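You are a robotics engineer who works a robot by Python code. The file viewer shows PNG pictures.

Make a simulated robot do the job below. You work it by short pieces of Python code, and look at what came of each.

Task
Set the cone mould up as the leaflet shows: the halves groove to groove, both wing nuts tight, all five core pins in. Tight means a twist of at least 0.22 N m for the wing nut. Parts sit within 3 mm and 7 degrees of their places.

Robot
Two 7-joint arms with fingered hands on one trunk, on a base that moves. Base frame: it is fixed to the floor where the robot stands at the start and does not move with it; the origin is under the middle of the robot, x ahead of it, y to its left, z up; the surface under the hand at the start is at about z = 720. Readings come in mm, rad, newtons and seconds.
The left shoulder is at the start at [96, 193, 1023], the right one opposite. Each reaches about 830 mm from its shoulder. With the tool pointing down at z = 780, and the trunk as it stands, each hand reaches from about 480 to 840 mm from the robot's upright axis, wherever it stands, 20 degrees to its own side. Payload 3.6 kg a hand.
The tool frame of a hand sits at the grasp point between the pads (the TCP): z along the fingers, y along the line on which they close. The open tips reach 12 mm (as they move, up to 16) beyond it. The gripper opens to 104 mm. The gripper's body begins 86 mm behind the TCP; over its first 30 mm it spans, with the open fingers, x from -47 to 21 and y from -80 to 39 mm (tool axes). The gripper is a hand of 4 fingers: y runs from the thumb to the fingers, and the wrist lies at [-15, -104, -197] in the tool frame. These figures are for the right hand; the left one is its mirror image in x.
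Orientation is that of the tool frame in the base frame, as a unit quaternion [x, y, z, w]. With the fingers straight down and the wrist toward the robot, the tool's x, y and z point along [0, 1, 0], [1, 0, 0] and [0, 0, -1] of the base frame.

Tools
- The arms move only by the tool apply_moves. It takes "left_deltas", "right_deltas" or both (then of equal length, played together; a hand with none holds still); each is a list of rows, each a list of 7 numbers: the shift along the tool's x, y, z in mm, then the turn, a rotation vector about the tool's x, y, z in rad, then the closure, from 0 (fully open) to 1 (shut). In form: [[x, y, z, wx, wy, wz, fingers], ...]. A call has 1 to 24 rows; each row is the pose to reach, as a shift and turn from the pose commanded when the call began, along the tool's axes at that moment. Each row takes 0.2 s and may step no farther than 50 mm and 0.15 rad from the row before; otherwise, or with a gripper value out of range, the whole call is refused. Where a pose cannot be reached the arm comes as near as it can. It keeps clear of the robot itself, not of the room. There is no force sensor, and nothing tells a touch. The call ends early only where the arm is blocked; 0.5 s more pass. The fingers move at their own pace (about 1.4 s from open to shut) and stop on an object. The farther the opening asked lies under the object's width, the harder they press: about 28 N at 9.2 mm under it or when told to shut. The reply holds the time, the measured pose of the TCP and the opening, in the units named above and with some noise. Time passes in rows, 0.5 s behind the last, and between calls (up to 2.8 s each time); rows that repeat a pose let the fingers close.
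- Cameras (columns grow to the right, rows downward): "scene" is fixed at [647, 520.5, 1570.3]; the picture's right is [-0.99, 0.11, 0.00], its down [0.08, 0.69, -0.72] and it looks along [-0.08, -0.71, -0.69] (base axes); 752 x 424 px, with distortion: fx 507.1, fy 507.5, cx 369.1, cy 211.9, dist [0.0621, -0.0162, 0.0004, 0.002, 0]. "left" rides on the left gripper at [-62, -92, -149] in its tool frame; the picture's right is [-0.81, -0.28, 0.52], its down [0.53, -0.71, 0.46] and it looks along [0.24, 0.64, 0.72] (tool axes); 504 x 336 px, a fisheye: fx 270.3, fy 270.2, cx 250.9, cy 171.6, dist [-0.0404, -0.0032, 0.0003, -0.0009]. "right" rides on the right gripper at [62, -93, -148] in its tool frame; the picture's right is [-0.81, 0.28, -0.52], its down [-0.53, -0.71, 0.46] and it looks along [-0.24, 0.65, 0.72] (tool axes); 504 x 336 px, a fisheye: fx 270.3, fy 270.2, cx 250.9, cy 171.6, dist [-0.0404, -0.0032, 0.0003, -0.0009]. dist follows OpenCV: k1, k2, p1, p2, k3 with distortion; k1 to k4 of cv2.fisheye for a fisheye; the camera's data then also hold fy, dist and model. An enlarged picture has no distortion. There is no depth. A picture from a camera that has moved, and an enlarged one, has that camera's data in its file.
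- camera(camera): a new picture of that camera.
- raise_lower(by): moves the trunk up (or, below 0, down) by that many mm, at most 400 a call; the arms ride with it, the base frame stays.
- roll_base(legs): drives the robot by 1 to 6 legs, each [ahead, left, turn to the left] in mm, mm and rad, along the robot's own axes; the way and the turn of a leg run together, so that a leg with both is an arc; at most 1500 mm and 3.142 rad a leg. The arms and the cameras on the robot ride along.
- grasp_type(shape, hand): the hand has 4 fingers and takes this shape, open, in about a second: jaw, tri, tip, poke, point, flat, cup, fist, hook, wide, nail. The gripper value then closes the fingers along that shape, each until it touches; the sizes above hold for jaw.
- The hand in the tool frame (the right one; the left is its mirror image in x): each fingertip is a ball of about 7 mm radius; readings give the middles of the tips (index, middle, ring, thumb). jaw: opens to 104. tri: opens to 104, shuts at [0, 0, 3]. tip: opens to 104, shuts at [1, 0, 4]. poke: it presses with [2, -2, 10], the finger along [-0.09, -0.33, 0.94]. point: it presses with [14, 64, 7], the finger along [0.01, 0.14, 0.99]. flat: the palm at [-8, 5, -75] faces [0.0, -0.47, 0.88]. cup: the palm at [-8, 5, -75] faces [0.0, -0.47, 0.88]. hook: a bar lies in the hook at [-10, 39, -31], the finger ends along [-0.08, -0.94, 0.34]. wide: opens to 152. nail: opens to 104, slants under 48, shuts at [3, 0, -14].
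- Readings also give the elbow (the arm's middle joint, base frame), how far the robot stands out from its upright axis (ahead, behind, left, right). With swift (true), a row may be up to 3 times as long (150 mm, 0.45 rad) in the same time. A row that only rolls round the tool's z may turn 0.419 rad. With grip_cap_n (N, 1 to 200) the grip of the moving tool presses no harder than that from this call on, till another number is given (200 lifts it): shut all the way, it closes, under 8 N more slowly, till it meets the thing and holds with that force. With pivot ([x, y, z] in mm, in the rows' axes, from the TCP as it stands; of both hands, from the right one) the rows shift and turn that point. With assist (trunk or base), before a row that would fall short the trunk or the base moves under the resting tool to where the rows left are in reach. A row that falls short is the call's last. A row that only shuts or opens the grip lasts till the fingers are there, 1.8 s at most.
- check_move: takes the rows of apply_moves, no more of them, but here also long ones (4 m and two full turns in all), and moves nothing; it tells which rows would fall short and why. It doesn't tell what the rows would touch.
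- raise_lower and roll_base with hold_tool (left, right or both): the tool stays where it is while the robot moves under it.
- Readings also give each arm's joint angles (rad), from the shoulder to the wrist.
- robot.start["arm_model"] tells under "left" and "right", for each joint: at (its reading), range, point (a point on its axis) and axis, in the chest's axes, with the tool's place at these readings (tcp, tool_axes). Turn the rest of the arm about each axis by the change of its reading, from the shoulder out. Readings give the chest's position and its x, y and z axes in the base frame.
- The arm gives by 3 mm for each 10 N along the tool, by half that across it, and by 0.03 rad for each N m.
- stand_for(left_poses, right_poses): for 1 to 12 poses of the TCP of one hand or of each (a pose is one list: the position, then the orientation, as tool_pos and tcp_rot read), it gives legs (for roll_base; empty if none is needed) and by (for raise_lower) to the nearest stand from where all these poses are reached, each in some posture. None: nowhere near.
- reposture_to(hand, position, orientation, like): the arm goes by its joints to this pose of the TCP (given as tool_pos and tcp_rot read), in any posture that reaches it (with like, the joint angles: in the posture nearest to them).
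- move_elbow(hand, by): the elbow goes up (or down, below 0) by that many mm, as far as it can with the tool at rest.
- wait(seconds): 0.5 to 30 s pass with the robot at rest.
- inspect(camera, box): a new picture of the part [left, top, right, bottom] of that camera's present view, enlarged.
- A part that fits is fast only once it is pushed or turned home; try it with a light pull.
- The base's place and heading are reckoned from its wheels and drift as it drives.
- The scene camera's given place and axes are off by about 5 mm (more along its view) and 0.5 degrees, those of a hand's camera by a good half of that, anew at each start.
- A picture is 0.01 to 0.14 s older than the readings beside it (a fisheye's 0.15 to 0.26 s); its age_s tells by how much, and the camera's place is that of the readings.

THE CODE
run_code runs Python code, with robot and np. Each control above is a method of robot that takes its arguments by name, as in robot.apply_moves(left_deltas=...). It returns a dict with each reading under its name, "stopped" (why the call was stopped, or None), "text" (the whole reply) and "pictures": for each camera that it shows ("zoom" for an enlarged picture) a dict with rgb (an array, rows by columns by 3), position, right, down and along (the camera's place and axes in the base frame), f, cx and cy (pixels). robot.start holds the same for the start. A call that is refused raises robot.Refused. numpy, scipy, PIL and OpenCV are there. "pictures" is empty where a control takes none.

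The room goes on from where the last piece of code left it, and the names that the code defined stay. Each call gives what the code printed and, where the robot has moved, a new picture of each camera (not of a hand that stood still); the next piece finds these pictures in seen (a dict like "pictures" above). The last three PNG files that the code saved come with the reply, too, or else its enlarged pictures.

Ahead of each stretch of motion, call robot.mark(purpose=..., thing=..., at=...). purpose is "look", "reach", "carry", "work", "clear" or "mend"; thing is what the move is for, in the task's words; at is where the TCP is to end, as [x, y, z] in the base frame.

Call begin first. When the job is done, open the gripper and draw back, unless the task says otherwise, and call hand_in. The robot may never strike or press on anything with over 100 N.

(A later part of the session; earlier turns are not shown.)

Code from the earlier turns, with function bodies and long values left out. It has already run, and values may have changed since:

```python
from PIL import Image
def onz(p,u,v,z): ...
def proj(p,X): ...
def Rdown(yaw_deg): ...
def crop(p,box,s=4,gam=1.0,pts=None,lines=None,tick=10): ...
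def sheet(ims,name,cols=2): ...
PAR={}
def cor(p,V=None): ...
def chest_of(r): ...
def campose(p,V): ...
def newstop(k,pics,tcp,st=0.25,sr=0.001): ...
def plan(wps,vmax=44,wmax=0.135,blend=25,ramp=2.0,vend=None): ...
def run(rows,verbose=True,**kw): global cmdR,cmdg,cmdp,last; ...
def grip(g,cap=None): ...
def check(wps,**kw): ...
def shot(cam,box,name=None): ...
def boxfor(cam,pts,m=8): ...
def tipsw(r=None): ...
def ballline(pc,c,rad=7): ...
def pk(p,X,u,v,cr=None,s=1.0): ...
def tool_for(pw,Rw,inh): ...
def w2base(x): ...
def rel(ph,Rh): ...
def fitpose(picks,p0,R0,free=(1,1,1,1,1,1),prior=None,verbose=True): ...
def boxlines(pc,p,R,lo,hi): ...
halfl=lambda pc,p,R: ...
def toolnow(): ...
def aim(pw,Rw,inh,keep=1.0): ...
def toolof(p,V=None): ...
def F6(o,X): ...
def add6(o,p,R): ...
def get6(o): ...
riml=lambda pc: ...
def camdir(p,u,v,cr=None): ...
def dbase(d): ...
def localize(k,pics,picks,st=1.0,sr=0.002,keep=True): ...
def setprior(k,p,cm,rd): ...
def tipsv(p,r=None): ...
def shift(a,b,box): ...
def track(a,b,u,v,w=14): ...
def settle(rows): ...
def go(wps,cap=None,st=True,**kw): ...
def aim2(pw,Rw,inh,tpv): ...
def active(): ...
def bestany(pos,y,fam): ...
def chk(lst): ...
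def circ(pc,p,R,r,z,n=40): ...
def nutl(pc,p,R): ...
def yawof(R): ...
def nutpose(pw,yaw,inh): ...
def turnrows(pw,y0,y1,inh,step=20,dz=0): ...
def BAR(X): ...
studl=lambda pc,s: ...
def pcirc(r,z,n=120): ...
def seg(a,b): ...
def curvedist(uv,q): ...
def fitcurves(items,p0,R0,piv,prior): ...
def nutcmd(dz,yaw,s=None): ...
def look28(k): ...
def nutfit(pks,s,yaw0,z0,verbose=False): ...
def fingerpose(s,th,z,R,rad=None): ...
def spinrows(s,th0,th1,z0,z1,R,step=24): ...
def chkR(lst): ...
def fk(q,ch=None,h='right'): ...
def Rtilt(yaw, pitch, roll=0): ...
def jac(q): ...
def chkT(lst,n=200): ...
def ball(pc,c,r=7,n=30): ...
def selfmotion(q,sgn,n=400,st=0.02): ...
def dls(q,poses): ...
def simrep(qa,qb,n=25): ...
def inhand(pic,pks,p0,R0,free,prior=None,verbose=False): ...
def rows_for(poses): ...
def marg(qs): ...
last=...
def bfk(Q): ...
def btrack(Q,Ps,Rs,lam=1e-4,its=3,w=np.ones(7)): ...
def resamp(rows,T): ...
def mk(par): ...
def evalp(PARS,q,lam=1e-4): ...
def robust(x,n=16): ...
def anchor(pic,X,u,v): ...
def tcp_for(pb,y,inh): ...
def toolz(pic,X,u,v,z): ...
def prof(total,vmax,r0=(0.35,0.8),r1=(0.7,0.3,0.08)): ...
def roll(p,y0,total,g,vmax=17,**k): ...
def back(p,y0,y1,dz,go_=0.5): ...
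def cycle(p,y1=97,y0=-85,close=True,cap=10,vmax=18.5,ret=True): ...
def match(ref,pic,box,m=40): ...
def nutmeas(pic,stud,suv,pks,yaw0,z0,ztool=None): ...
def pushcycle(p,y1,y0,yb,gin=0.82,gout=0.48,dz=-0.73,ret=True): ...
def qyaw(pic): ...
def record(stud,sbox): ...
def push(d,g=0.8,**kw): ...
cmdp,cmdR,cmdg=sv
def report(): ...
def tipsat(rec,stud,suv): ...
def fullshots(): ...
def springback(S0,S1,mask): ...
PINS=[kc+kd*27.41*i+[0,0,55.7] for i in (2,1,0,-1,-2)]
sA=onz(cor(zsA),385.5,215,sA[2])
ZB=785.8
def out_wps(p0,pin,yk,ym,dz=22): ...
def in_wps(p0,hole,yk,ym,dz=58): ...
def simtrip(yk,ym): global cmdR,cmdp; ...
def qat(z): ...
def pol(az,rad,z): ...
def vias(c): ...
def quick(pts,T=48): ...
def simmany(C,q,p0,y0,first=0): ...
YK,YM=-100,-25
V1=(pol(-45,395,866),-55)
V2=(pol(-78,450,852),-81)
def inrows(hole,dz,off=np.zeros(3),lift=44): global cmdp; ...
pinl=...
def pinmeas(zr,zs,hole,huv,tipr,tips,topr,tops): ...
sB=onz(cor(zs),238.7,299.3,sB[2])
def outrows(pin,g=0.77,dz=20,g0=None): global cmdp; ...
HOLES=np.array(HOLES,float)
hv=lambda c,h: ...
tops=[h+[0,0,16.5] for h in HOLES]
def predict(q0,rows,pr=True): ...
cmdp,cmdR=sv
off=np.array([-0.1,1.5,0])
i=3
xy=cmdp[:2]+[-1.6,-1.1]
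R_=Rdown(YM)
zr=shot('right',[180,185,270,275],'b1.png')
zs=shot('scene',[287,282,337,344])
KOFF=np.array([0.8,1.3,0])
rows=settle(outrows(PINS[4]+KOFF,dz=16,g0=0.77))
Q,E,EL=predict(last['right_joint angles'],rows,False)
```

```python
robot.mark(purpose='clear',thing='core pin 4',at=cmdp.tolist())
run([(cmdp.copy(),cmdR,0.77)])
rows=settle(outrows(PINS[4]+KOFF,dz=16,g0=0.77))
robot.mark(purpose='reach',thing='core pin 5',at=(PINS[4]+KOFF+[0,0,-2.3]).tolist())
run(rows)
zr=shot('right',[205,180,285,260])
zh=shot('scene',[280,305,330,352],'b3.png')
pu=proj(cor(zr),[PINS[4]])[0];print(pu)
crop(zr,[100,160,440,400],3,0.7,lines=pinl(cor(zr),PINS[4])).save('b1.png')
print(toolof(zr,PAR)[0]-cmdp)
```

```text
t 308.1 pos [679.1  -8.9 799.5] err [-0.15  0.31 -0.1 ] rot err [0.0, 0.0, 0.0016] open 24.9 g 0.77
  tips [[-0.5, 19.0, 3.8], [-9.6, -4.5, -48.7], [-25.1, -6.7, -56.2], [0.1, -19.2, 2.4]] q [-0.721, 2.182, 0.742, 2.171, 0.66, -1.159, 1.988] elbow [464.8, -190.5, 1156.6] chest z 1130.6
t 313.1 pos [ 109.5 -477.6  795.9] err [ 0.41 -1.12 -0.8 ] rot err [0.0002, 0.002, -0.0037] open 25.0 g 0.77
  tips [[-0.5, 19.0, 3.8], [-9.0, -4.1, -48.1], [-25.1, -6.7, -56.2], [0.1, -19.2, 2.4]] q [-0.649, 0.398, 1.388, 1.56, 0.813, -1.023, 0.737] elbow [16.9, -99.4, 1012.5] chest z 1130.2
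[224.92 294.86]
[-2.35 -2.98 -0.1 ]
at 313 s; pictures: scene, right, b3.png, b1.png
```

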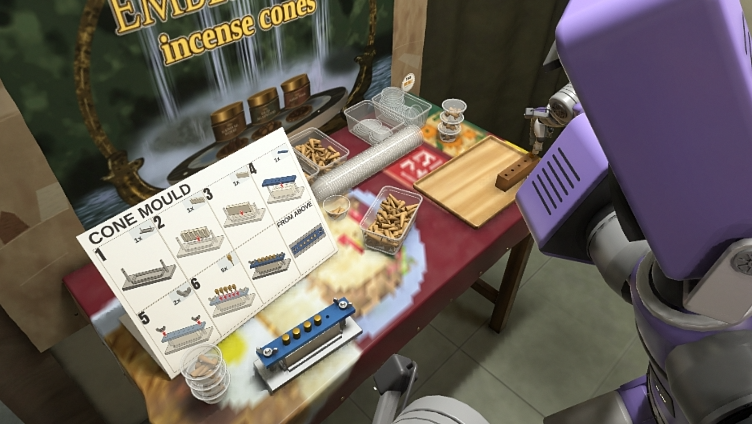

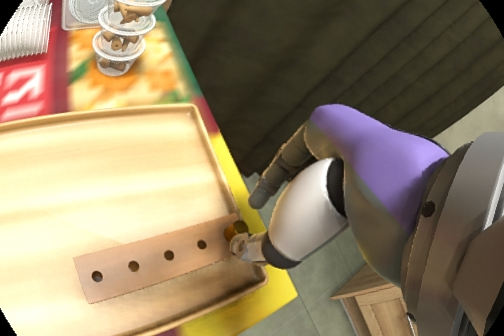

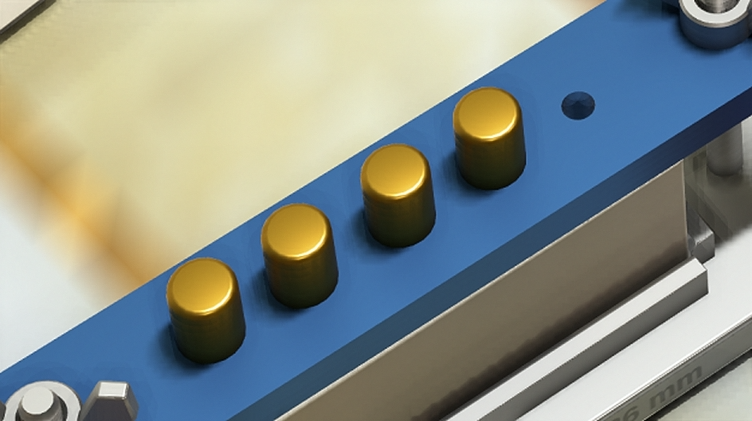

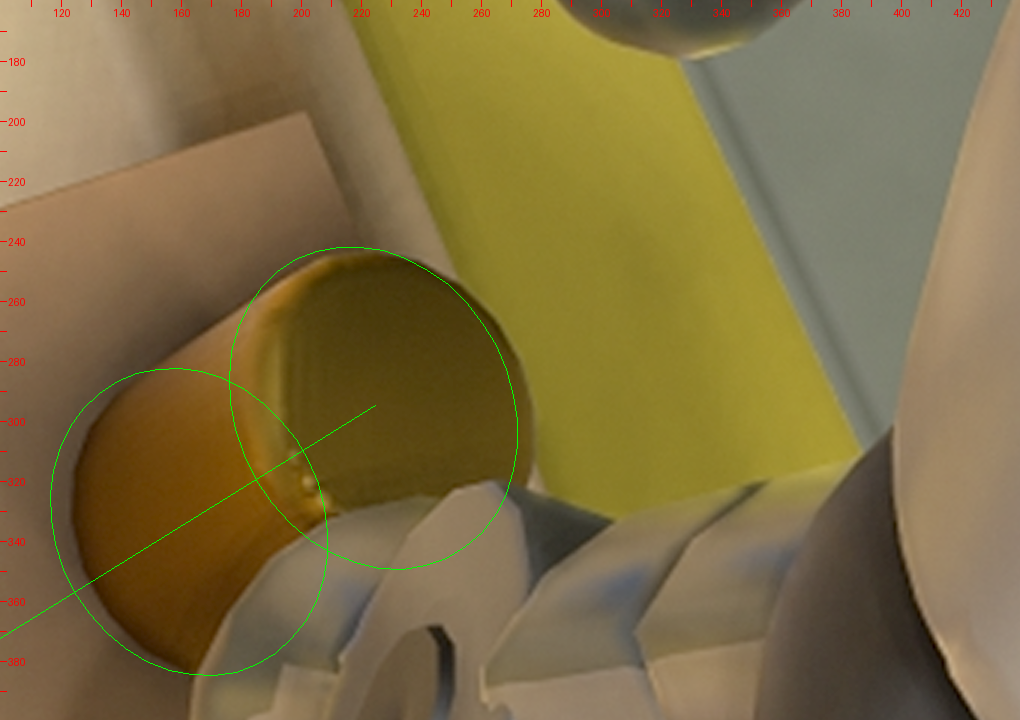

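```python
for z in (796.7,795.9):
    tp,tR=toolz(zr,PINS[4],230.5,295,z);e=tR.T@(PINS[4]-tp);d=tR@np.r_[e[:2]-[-1.1,0.05],0];print(z,tp-PINS[4],e,'move',d)
d=d*[1,1,0]+[-0.2,-0.6,0]
assert np.linalg.norm(d)<3.5
tg=np.r_[cmdp[:2]+d[:2],778.6];print(tg-PINS[4])
robot.mark(purpose='reach',thing='core pin 5',at=tg.tolist())
rows=plan([(tg,YK,0.77)],vmax=14)+[(tg,Rdown(YK),1.0)]
run(rows,grip_cap_n=8)
zr=shot('right',[205,180,285,260],'b1.png')
rows=settle(inrows(HOLES[4],59,off=np.array([-0.6,0.7,0])))
print(len(rows),chkT([(p,R) for p,R,g in rows][:24],400))
Q,E,EL=predict(last['right_joint angles'],rows,False);print(Q[-1],E.max(),EL[-1])
for r_ in rows[:6]+rows[-7:]: print(np.round(r_[0],1),round(yawof(r_[1]),1),r_[2])
```

```text
796.7 [-0.75 -1.38 16.  ] [ 0.52 -1.52 16.  ] move [ 1.87  1.26 -0.  ]
795.9 [-1.14 -1.78 15.2 ] [ 0.83 -1.97 15.2 ] move [ 2.25  1.65 -0.01]
[ 2.85  2.35 -2.1 ]
t 315.5 pos [ 110.6 -476.3  779.8] err [-0.54 -0.88  1.2 ] rot err [0.0002, 0.002, -0.0037] open 11.6 g 1.0
  tips [[0.3, 11.1, 4.3], [-9.6, -3.6, -52.2], [-24.8, -7.0, -60.7], [-0.1, -11.6, 1.9]] q [-0.616, 0.396, 1.353, 1.543, 0.778, -0.995, 0.745] elbow [19.8, -99.9, 1004.3] chest z 1130.2
23 every row is in reach
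[-0.63  2.04  0.81  2.29  0.74 -1.25  1.85] 4.9923236006140975e-08 [ 428.87 -216.87 1163.93]
[ 111.1 -475.4  783.6] -100.0 1.0
[ 111.1 -475.4  794.6] -100.0 1.0
[ 111.1 -475.4  808.6] -100.0 1.0
[ 114.8 -473.4  829.8] -99.7 1.0
[ 146.9 -459.1  848.9] -97.0 1.0
[ 188.5 -445.8  850.9] -93.9 1.0
[ 572.9 -183.1  871.7] -47.9 1.0
[ 592.8 -144.1  869.8] -41.9 1.0
[ 612.6 -105.1  868. ] -35.9 1.0
[632.5 -66.1 866. ] -29.9 1.0
[653.  -31.4 855.3] -25.6 1.0
[661.5 -20.6 845. ] -25.0 1
[661.6 -20.4 844.8] -25.0 1
at 316 s; pictures: scene, right, b1.png
```

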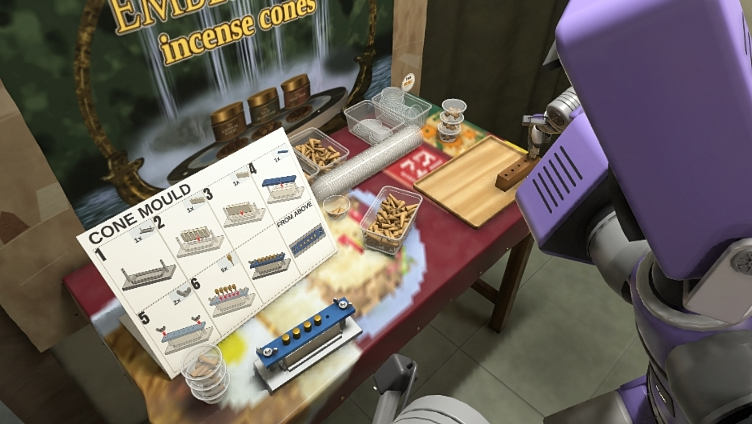

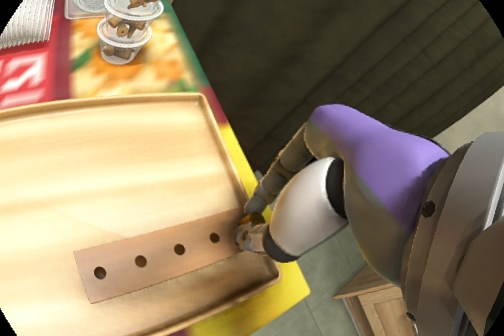

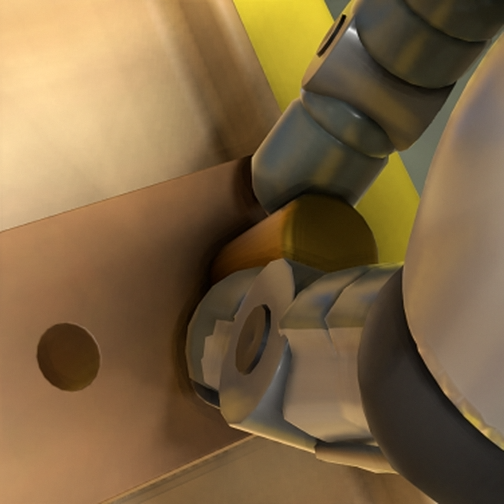

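```python
off=np.array([0.4,1.2,0]);hole=HOLES[4];dz=59
p0=cmdp.copy();pre=[(p0+[0,0,z],cmdR,1.0) for z in (5,16,30)]
cmdp=pre[-1][0]
rows=plan([(p0+[0,0,52],YK,1),(p0+[22,12,70],YK+2,1),(V2[0]+[0,0,6],V2[1],1),(V1[0]+[0,0,10],V1[1],1),(hole+off+[-8,-12,dz+26],YM-1,1),(hole+off+[0,0,dz],YM,1)],blend=20,ramp=1.5)
cmdp=p0;rows=settle(pre+rows)
for r_ in rows[-6:]: print(np.round(r_[0],1),round(yawof(r_[1]),1),r_[2])
t_=chkT([(p,R) for p,R,g in rows][:24],400);print(len(rows),t_)
assert t_.startswith('every') and len(rows)<=24
robot.mark(purpose='carry',thing='core pin 5',at=(hole+off+[0,0,14]).tolist())
run(rows)
zr=shot('right',[180,185,270,275])
zs=shot('scene',[296,276,346,338])
i=4
print(proj(cor(zr),HOLES[4:]),proj(cor(zs),HOLES[4:]))
crop(zr,[190,120,480,340],3,0.7,lines=hv(cor(zr),HOLES[i])).save('b1.png')
crop(zs,[330,100,510,310],4,0.7,lines=hv(cor(zs),HOLES[i])+pinl(cor(zs),HOLES[i]+[0,0,61.5])).save('b2.png')
```

```text
[ 601.4 -131.6  873.4] -40.6 1.0
[621.2 -94.6 872.5] -35.2 1.0
[641.  -57.6 871.5] -29.8 1.0
[658.  -26.9 859.1] -25.6 1.0
[662.5 -20.1 845. ] -25.0 1
[662.6 -19.9 844.8] -25.0 1
24 every row is in reach
t 320.7 pos [662.2 -18.  845. ] err [-0.42  1.95  0.2 ] rot err [0.0023, 0.0038, 0.0033] open 9.6 g 1
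  tips [[0.3, 11.1, 4.3], [-9.6, -2.4, -58.7], [-24.7, -3.8, -64.9], [0.1, -12.6, 2.6]] q [-0.688, 2.021, 0.887, 2.283, 0.749, -1.276, 1.819] elbow [426.3, -218.9, 1153.5] chest z 1130.0
[[236.28 303.38]] [[419.77 275.86]]
at 321 s; pictures: scene, right, b1.png, b2.png
```

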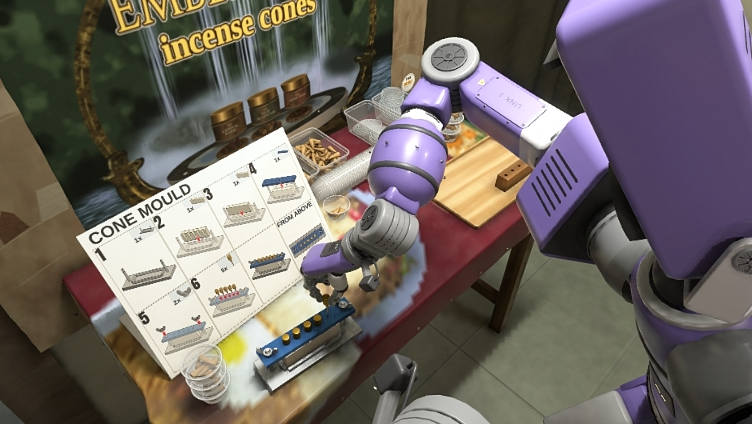

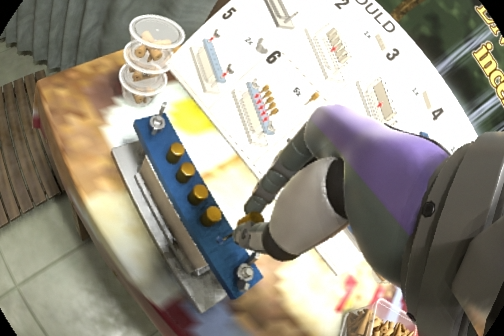

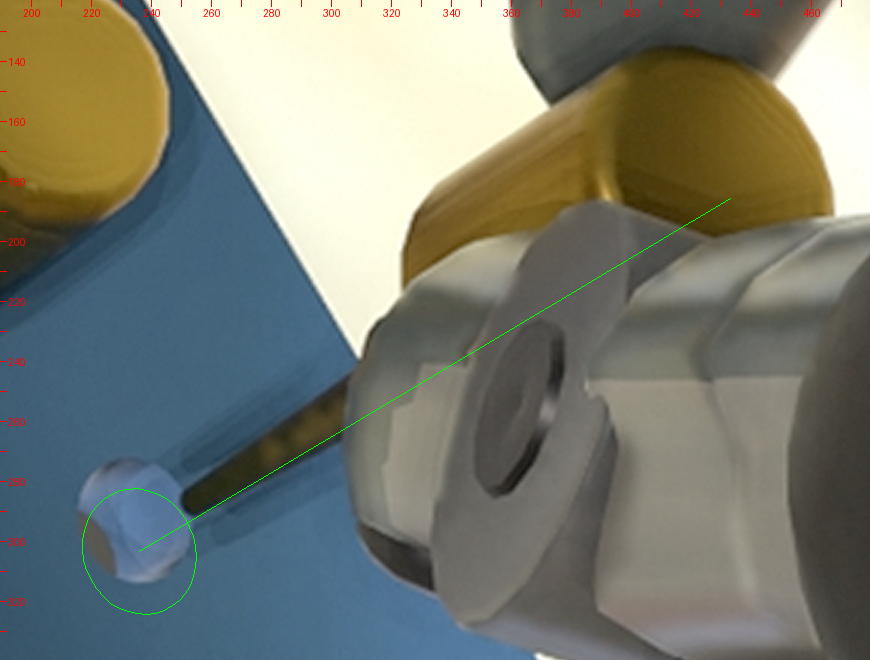

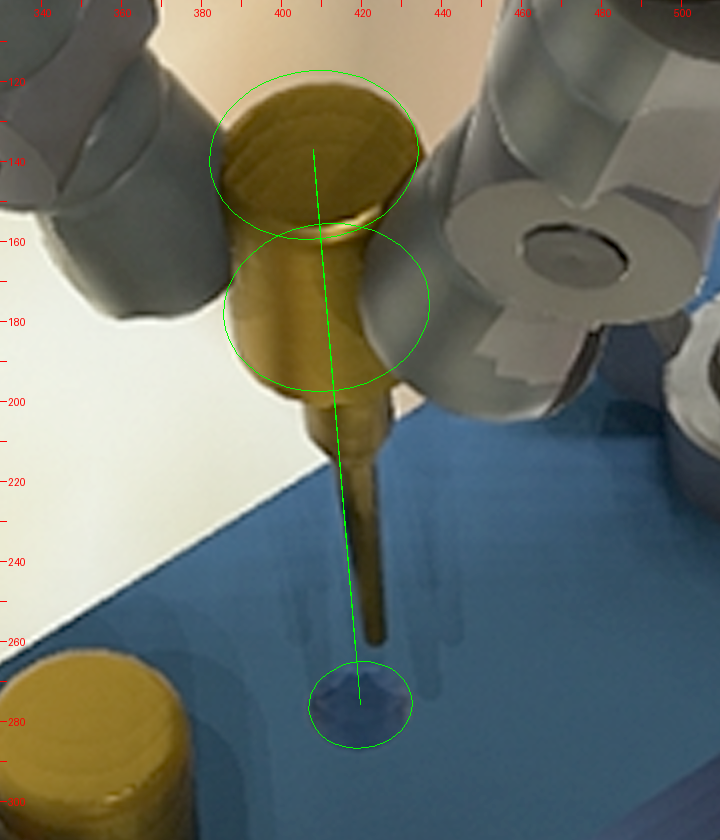

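```python
T,H_,tp=pinmeas(zr,zs,HOLES[4],(234.5,293),(253.8,286.3),(423.2,259),(423,181),(410.5,140.5))
```

```text
tip-hole [-1.29  0.79  8.85] [0.0, 0.0] top-hole [-0.6   0.23 60.54] [0.1, 0.1] length 51.7 
 tool-cmd [-0.96  0.16 -0.26] tip in tool [-0.75 -0.28 49.89] top in tool [-1.05  0.44 -1.81]
at 321 s; pictures: none, as the robot has not moved
```

```python
xy=cmdp[:2]+[0.8,0.0]
robot.mark(purpose='carry',thing='core pin 5',at=[xy[0],xy[1],799.8])
R_=Rdown(YM)
run([(np.r_[xy,z],R_,1.0) for z in (841,834,826,817,809,803.5,800.6,799.8)])
zr=shot('right',[180,185,300,305],'b1.png')
zs=shot('scene',[296,276,346,338])
crop(zs,[240,170,560,400],3,0.7,lines=sum([pinl(cor(zs),t) for t in tops[2:5]],[])).save('b2.png')
```

```text
t 322.3 pos [663.5 -19.5 801.3] err [0.08 0.45 1.5 ] rot err [0.0006, 0.0028, 0.0033] open 9.6 g 1.0
  tips [[0.3, 11.1, 4.3], [-9.6, -2.4, -58.7], [-24.7, -3.8, -64.9], [0.1, -12.6, 2.6]] q [-0.799, 2.07, 0.845, 2.225, 0.623, -1.218, 1.913] elbow [441.8, -212.4, 1138.9] chest z 1130.0
at 322 s; pictures: scene, right, b1.png, b2.png
```

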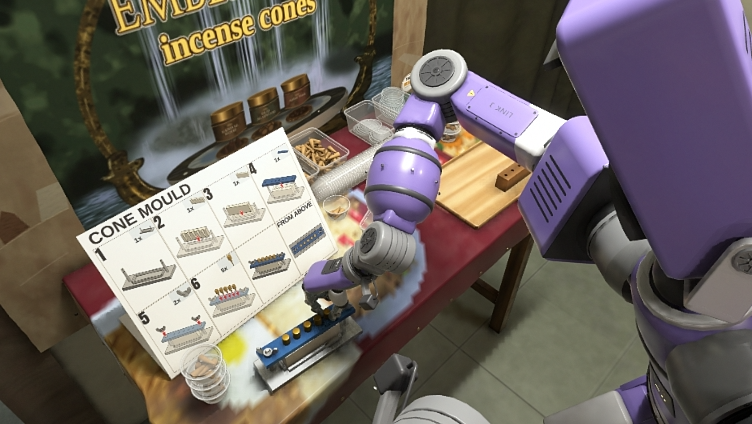

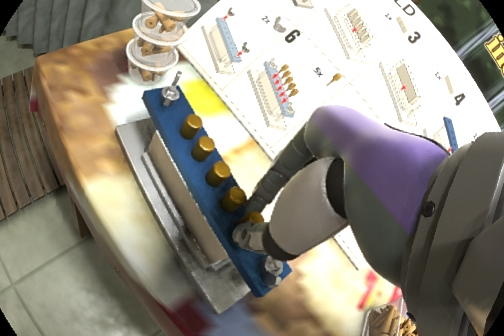

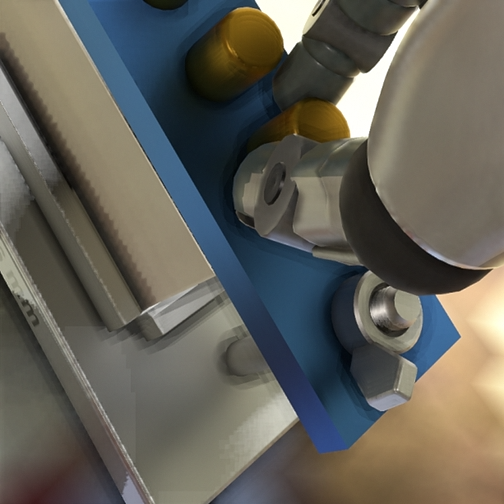

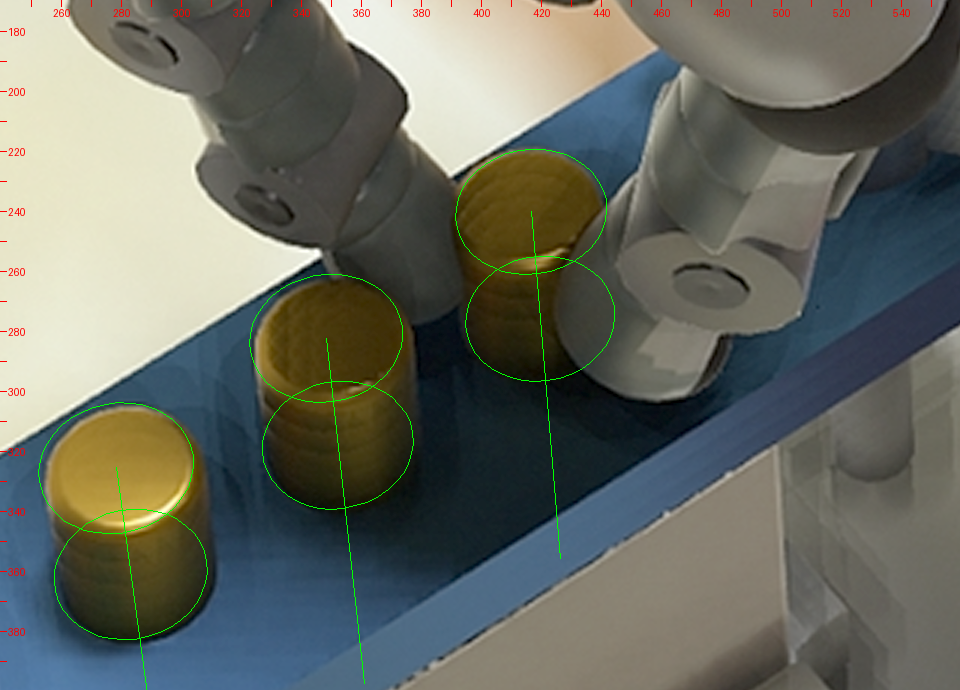

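```python
p0=cmdp.copy();pe=np.array([575.,-150.,900.])
robot.mark(purpose='clear',thing='cone mould',at=pe.tolist())
pre=[(p0,cmdR,0.77),(p0+[0,0,7],cmdR,0.77),(p0+[0,0,22],cmdR,0.77)]
sv=(cmdp.copy(),cmdg);cmdp=pre[-1][0];cmdg=0.77
rows=plan([(p0+[-3,-5,55],YM-2,0.7),(pe,-42,0.0)],blend=30,ramp=1.5,vend=2.5,vmax=36)
cmdp,cmdg=sv
rows=pre+rows+[(pe,Rdown(-42),0.0)]
t_=chkT([(p,R) for p,R,g in rows],400);print(len(rows),t_)
for r_ in rows: print(np.round(r_[0],1),round(yawof(r_[1]),1),round(r_[2],2))
assert t_.startswith('every')
run(rows)
zw=shot('scene',[250,290,365,392],'b1.png')
zh=shot('scene',[280,305,330,352],'b2.png')
zl=shot('scene',[75,125,345,380],'b3.png')
```

```text
11 every row is in reach
[663.4 -19.9 799.8] -25.0 0.77
[663.4 -19.9 806.8] -25.0 0.77
[663.4 -19.9 821.8] -25.0 0.77
[661.1 -23.6 839.5] -26.2 0.73
[648.9 -41.7 860.3] -29.0 0.61
[630.1 -69.4 870.9] -32.3 0.45
[611.  -97.4 881. ] -35.7 0.29
[ 591.8 -125.4  891.1] -39.0 0.14
[ 579.6 -143.3  897.6] -41.2 0.04
[ 575. -150.  900.] -42.0 0.0
[ 575. -150.  900.] -42.0 0.0
t 325.8 pos [ 574.8 -150.   901.3] err [-0.2  0.   1.3] rot err [0.0028, 0.0035, -0.0035] open 96.4 g 0.0
  tips [[0.9, 56.1, 2.9], [-7.2, -3.3, -46.3], [-25.2, -7.9, -56.6], [-0.1, -59.1, 1.6]] q [-0.49, 1.389, 1.004, 2.449, 0.84, -1.541, 1.461] elbow [256.4, -264.6, 1089.0] chest z 1129.1
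at 326 s; pictures: scene, right, b1.png, b2.png, b3.png
```

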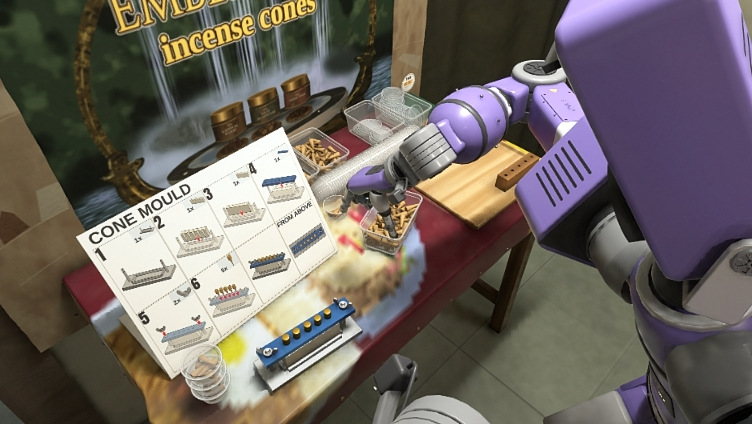

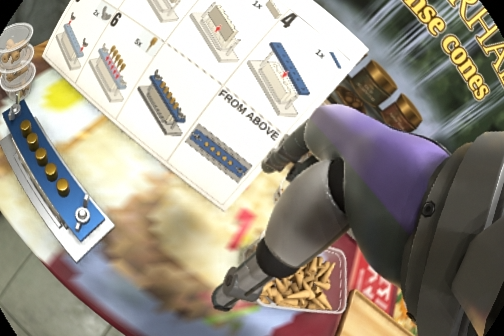

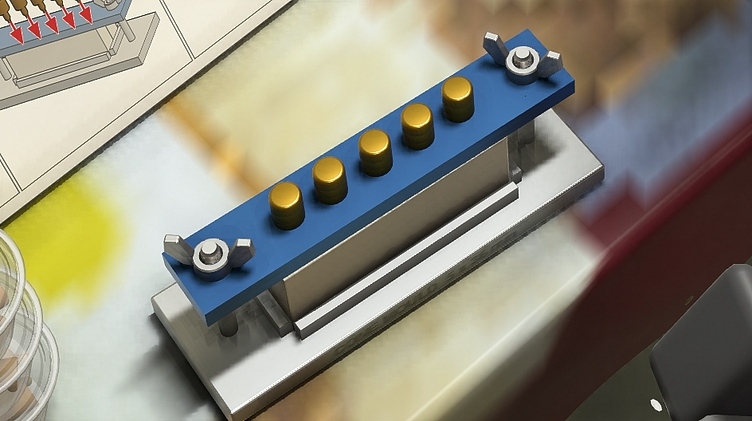

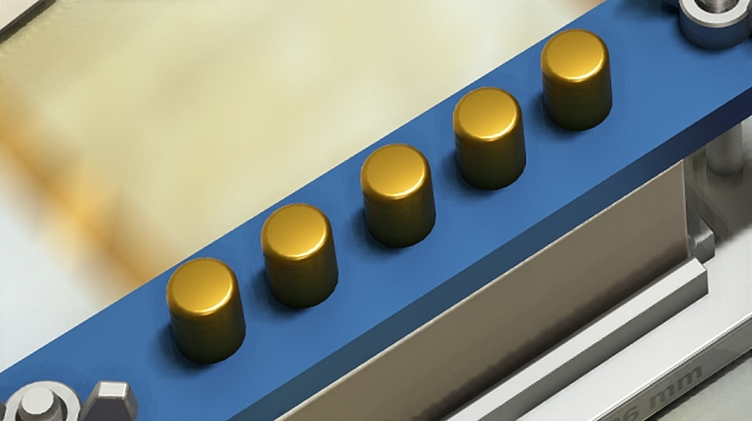

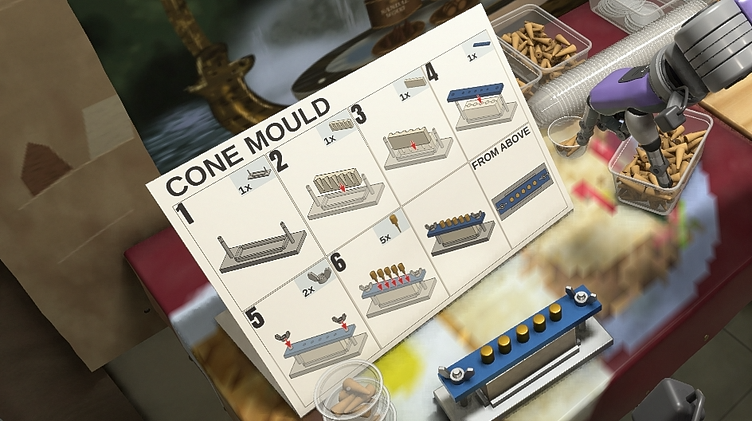

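```python
zl=shot('scene',[240,215,335,285],'b1.png')
zA=shot('scene',[328,290,360,318]);zB=shot('scene',[252,338,284,366])
sA2=2*HOLES[4]-HOLES[3];u=(HOLES[0]-HOLES[4]);u/=np.linalg.norm(u);print(np.degrees(np.arctan2(u[1],u[0])),sA,sB,HOLES[2])
sheet([Image.fromarray(zA['rgb']),Image.fromarray(zB['rgb'])],'b2.png',cols=1)
now=robot.camera(camera='scene')['pictures']['scene']['rgb'];st=robot.start['pictures']['scene']['rgb']
sheet([Image.fromarray(st),Image.fromarray(now)],'b3.png',cols=1)
```

```text
31.754272161905455 [631.8  -39.2  800.25] [768.04  45.11 800.25] [699.72   1.98 785.8 ]
at 326 s; pictures: b1.png, b2.png, b3.png
```

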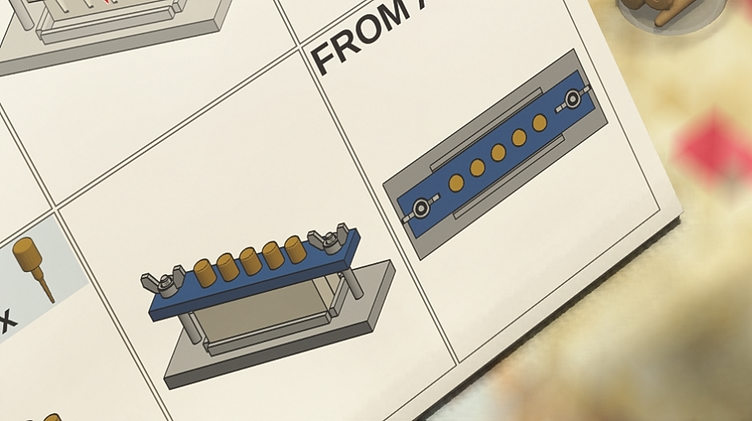

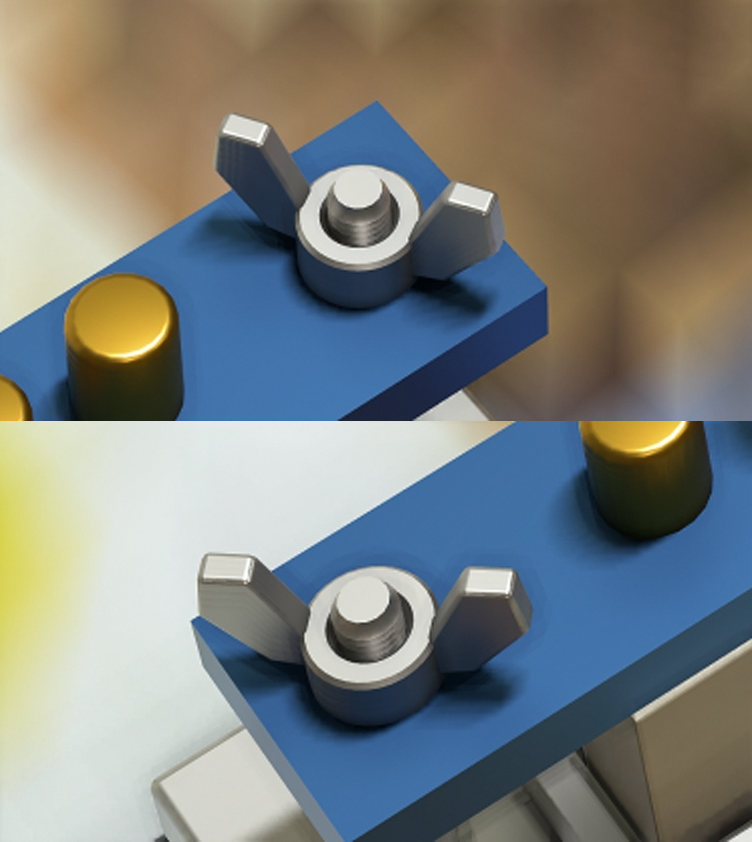

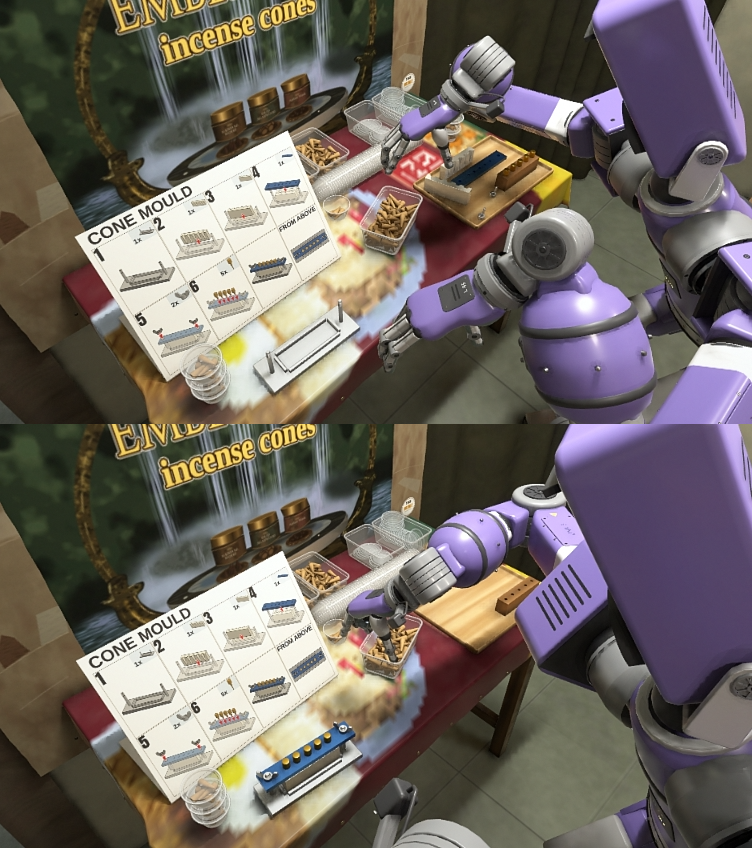

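```python
cA=cor(zA);cB=cor(zB)
for nm,c,a,b in (('A',cA,(245,127),(473,196)),('B',cB,(227,567-421),(490,581-421))):
    pa=onz(c,*a,806);pb=onz(c,*b,806);d=pa-pb
    print(nm,'wing angle',round(np.degrees(np.arctan2(d[1],d[0])),1),'centre',(pa+pb)/2,'span',np.linalg.norm(d))
c=cor(zh)
for k,uv in enumerate([(202,285),(295.5,231),(394.5,171),(487.5,113.5),(574.5,56)]):
    print(k,np.round(onz(c,*uv,ZB+16.5)-HOLES[k],1))
z1=shot('right',[0,100,130,270],'b1.png')
z2=shot('scene',[262,335,312,385],'b2.png')
z3=shot('scene',[315,305,365,355],'b3.png')
```

```text
A wing angle -26.2 centre [631.76 -38.91 806.  ] span 30.203099218471227
B wing angle -9.6 centre [767.77  45.25 806.  ] span 30.046276743920522
0 [-0.4 -0.9 16.5]
1 [ 0.2  0.4 16.5]
2 [-0.8  0.2 16.5]
3 [-0.9  0.1 16.5]
4 [-0.2 -0.4 16.5]
at 326 s; pictures: b1.png, b2.png, b3.png
```

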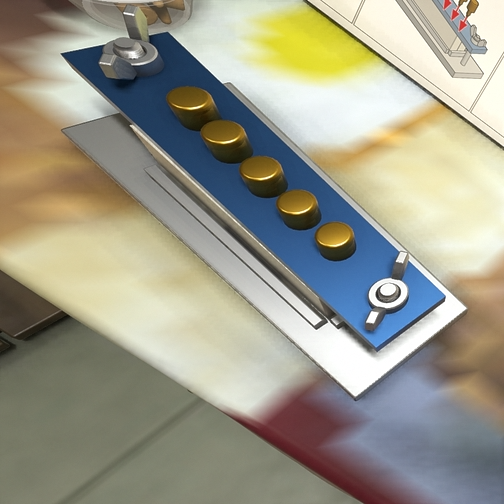

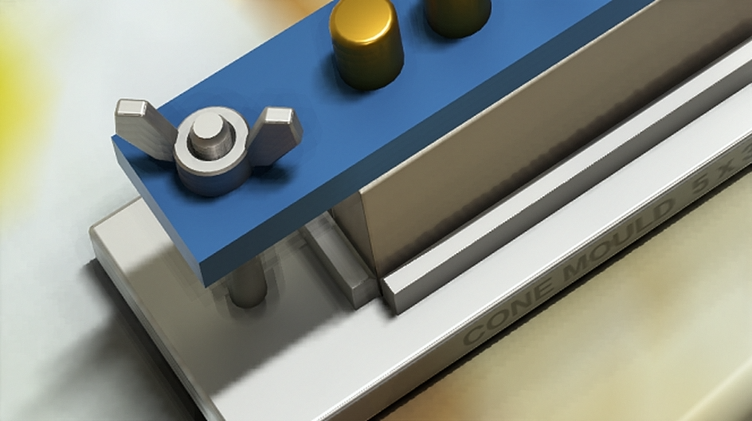

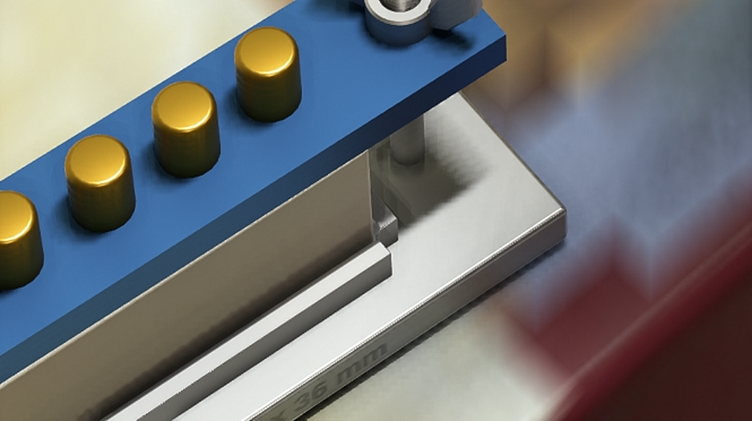

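Request:
hand_in()

```text
Handed in.
```

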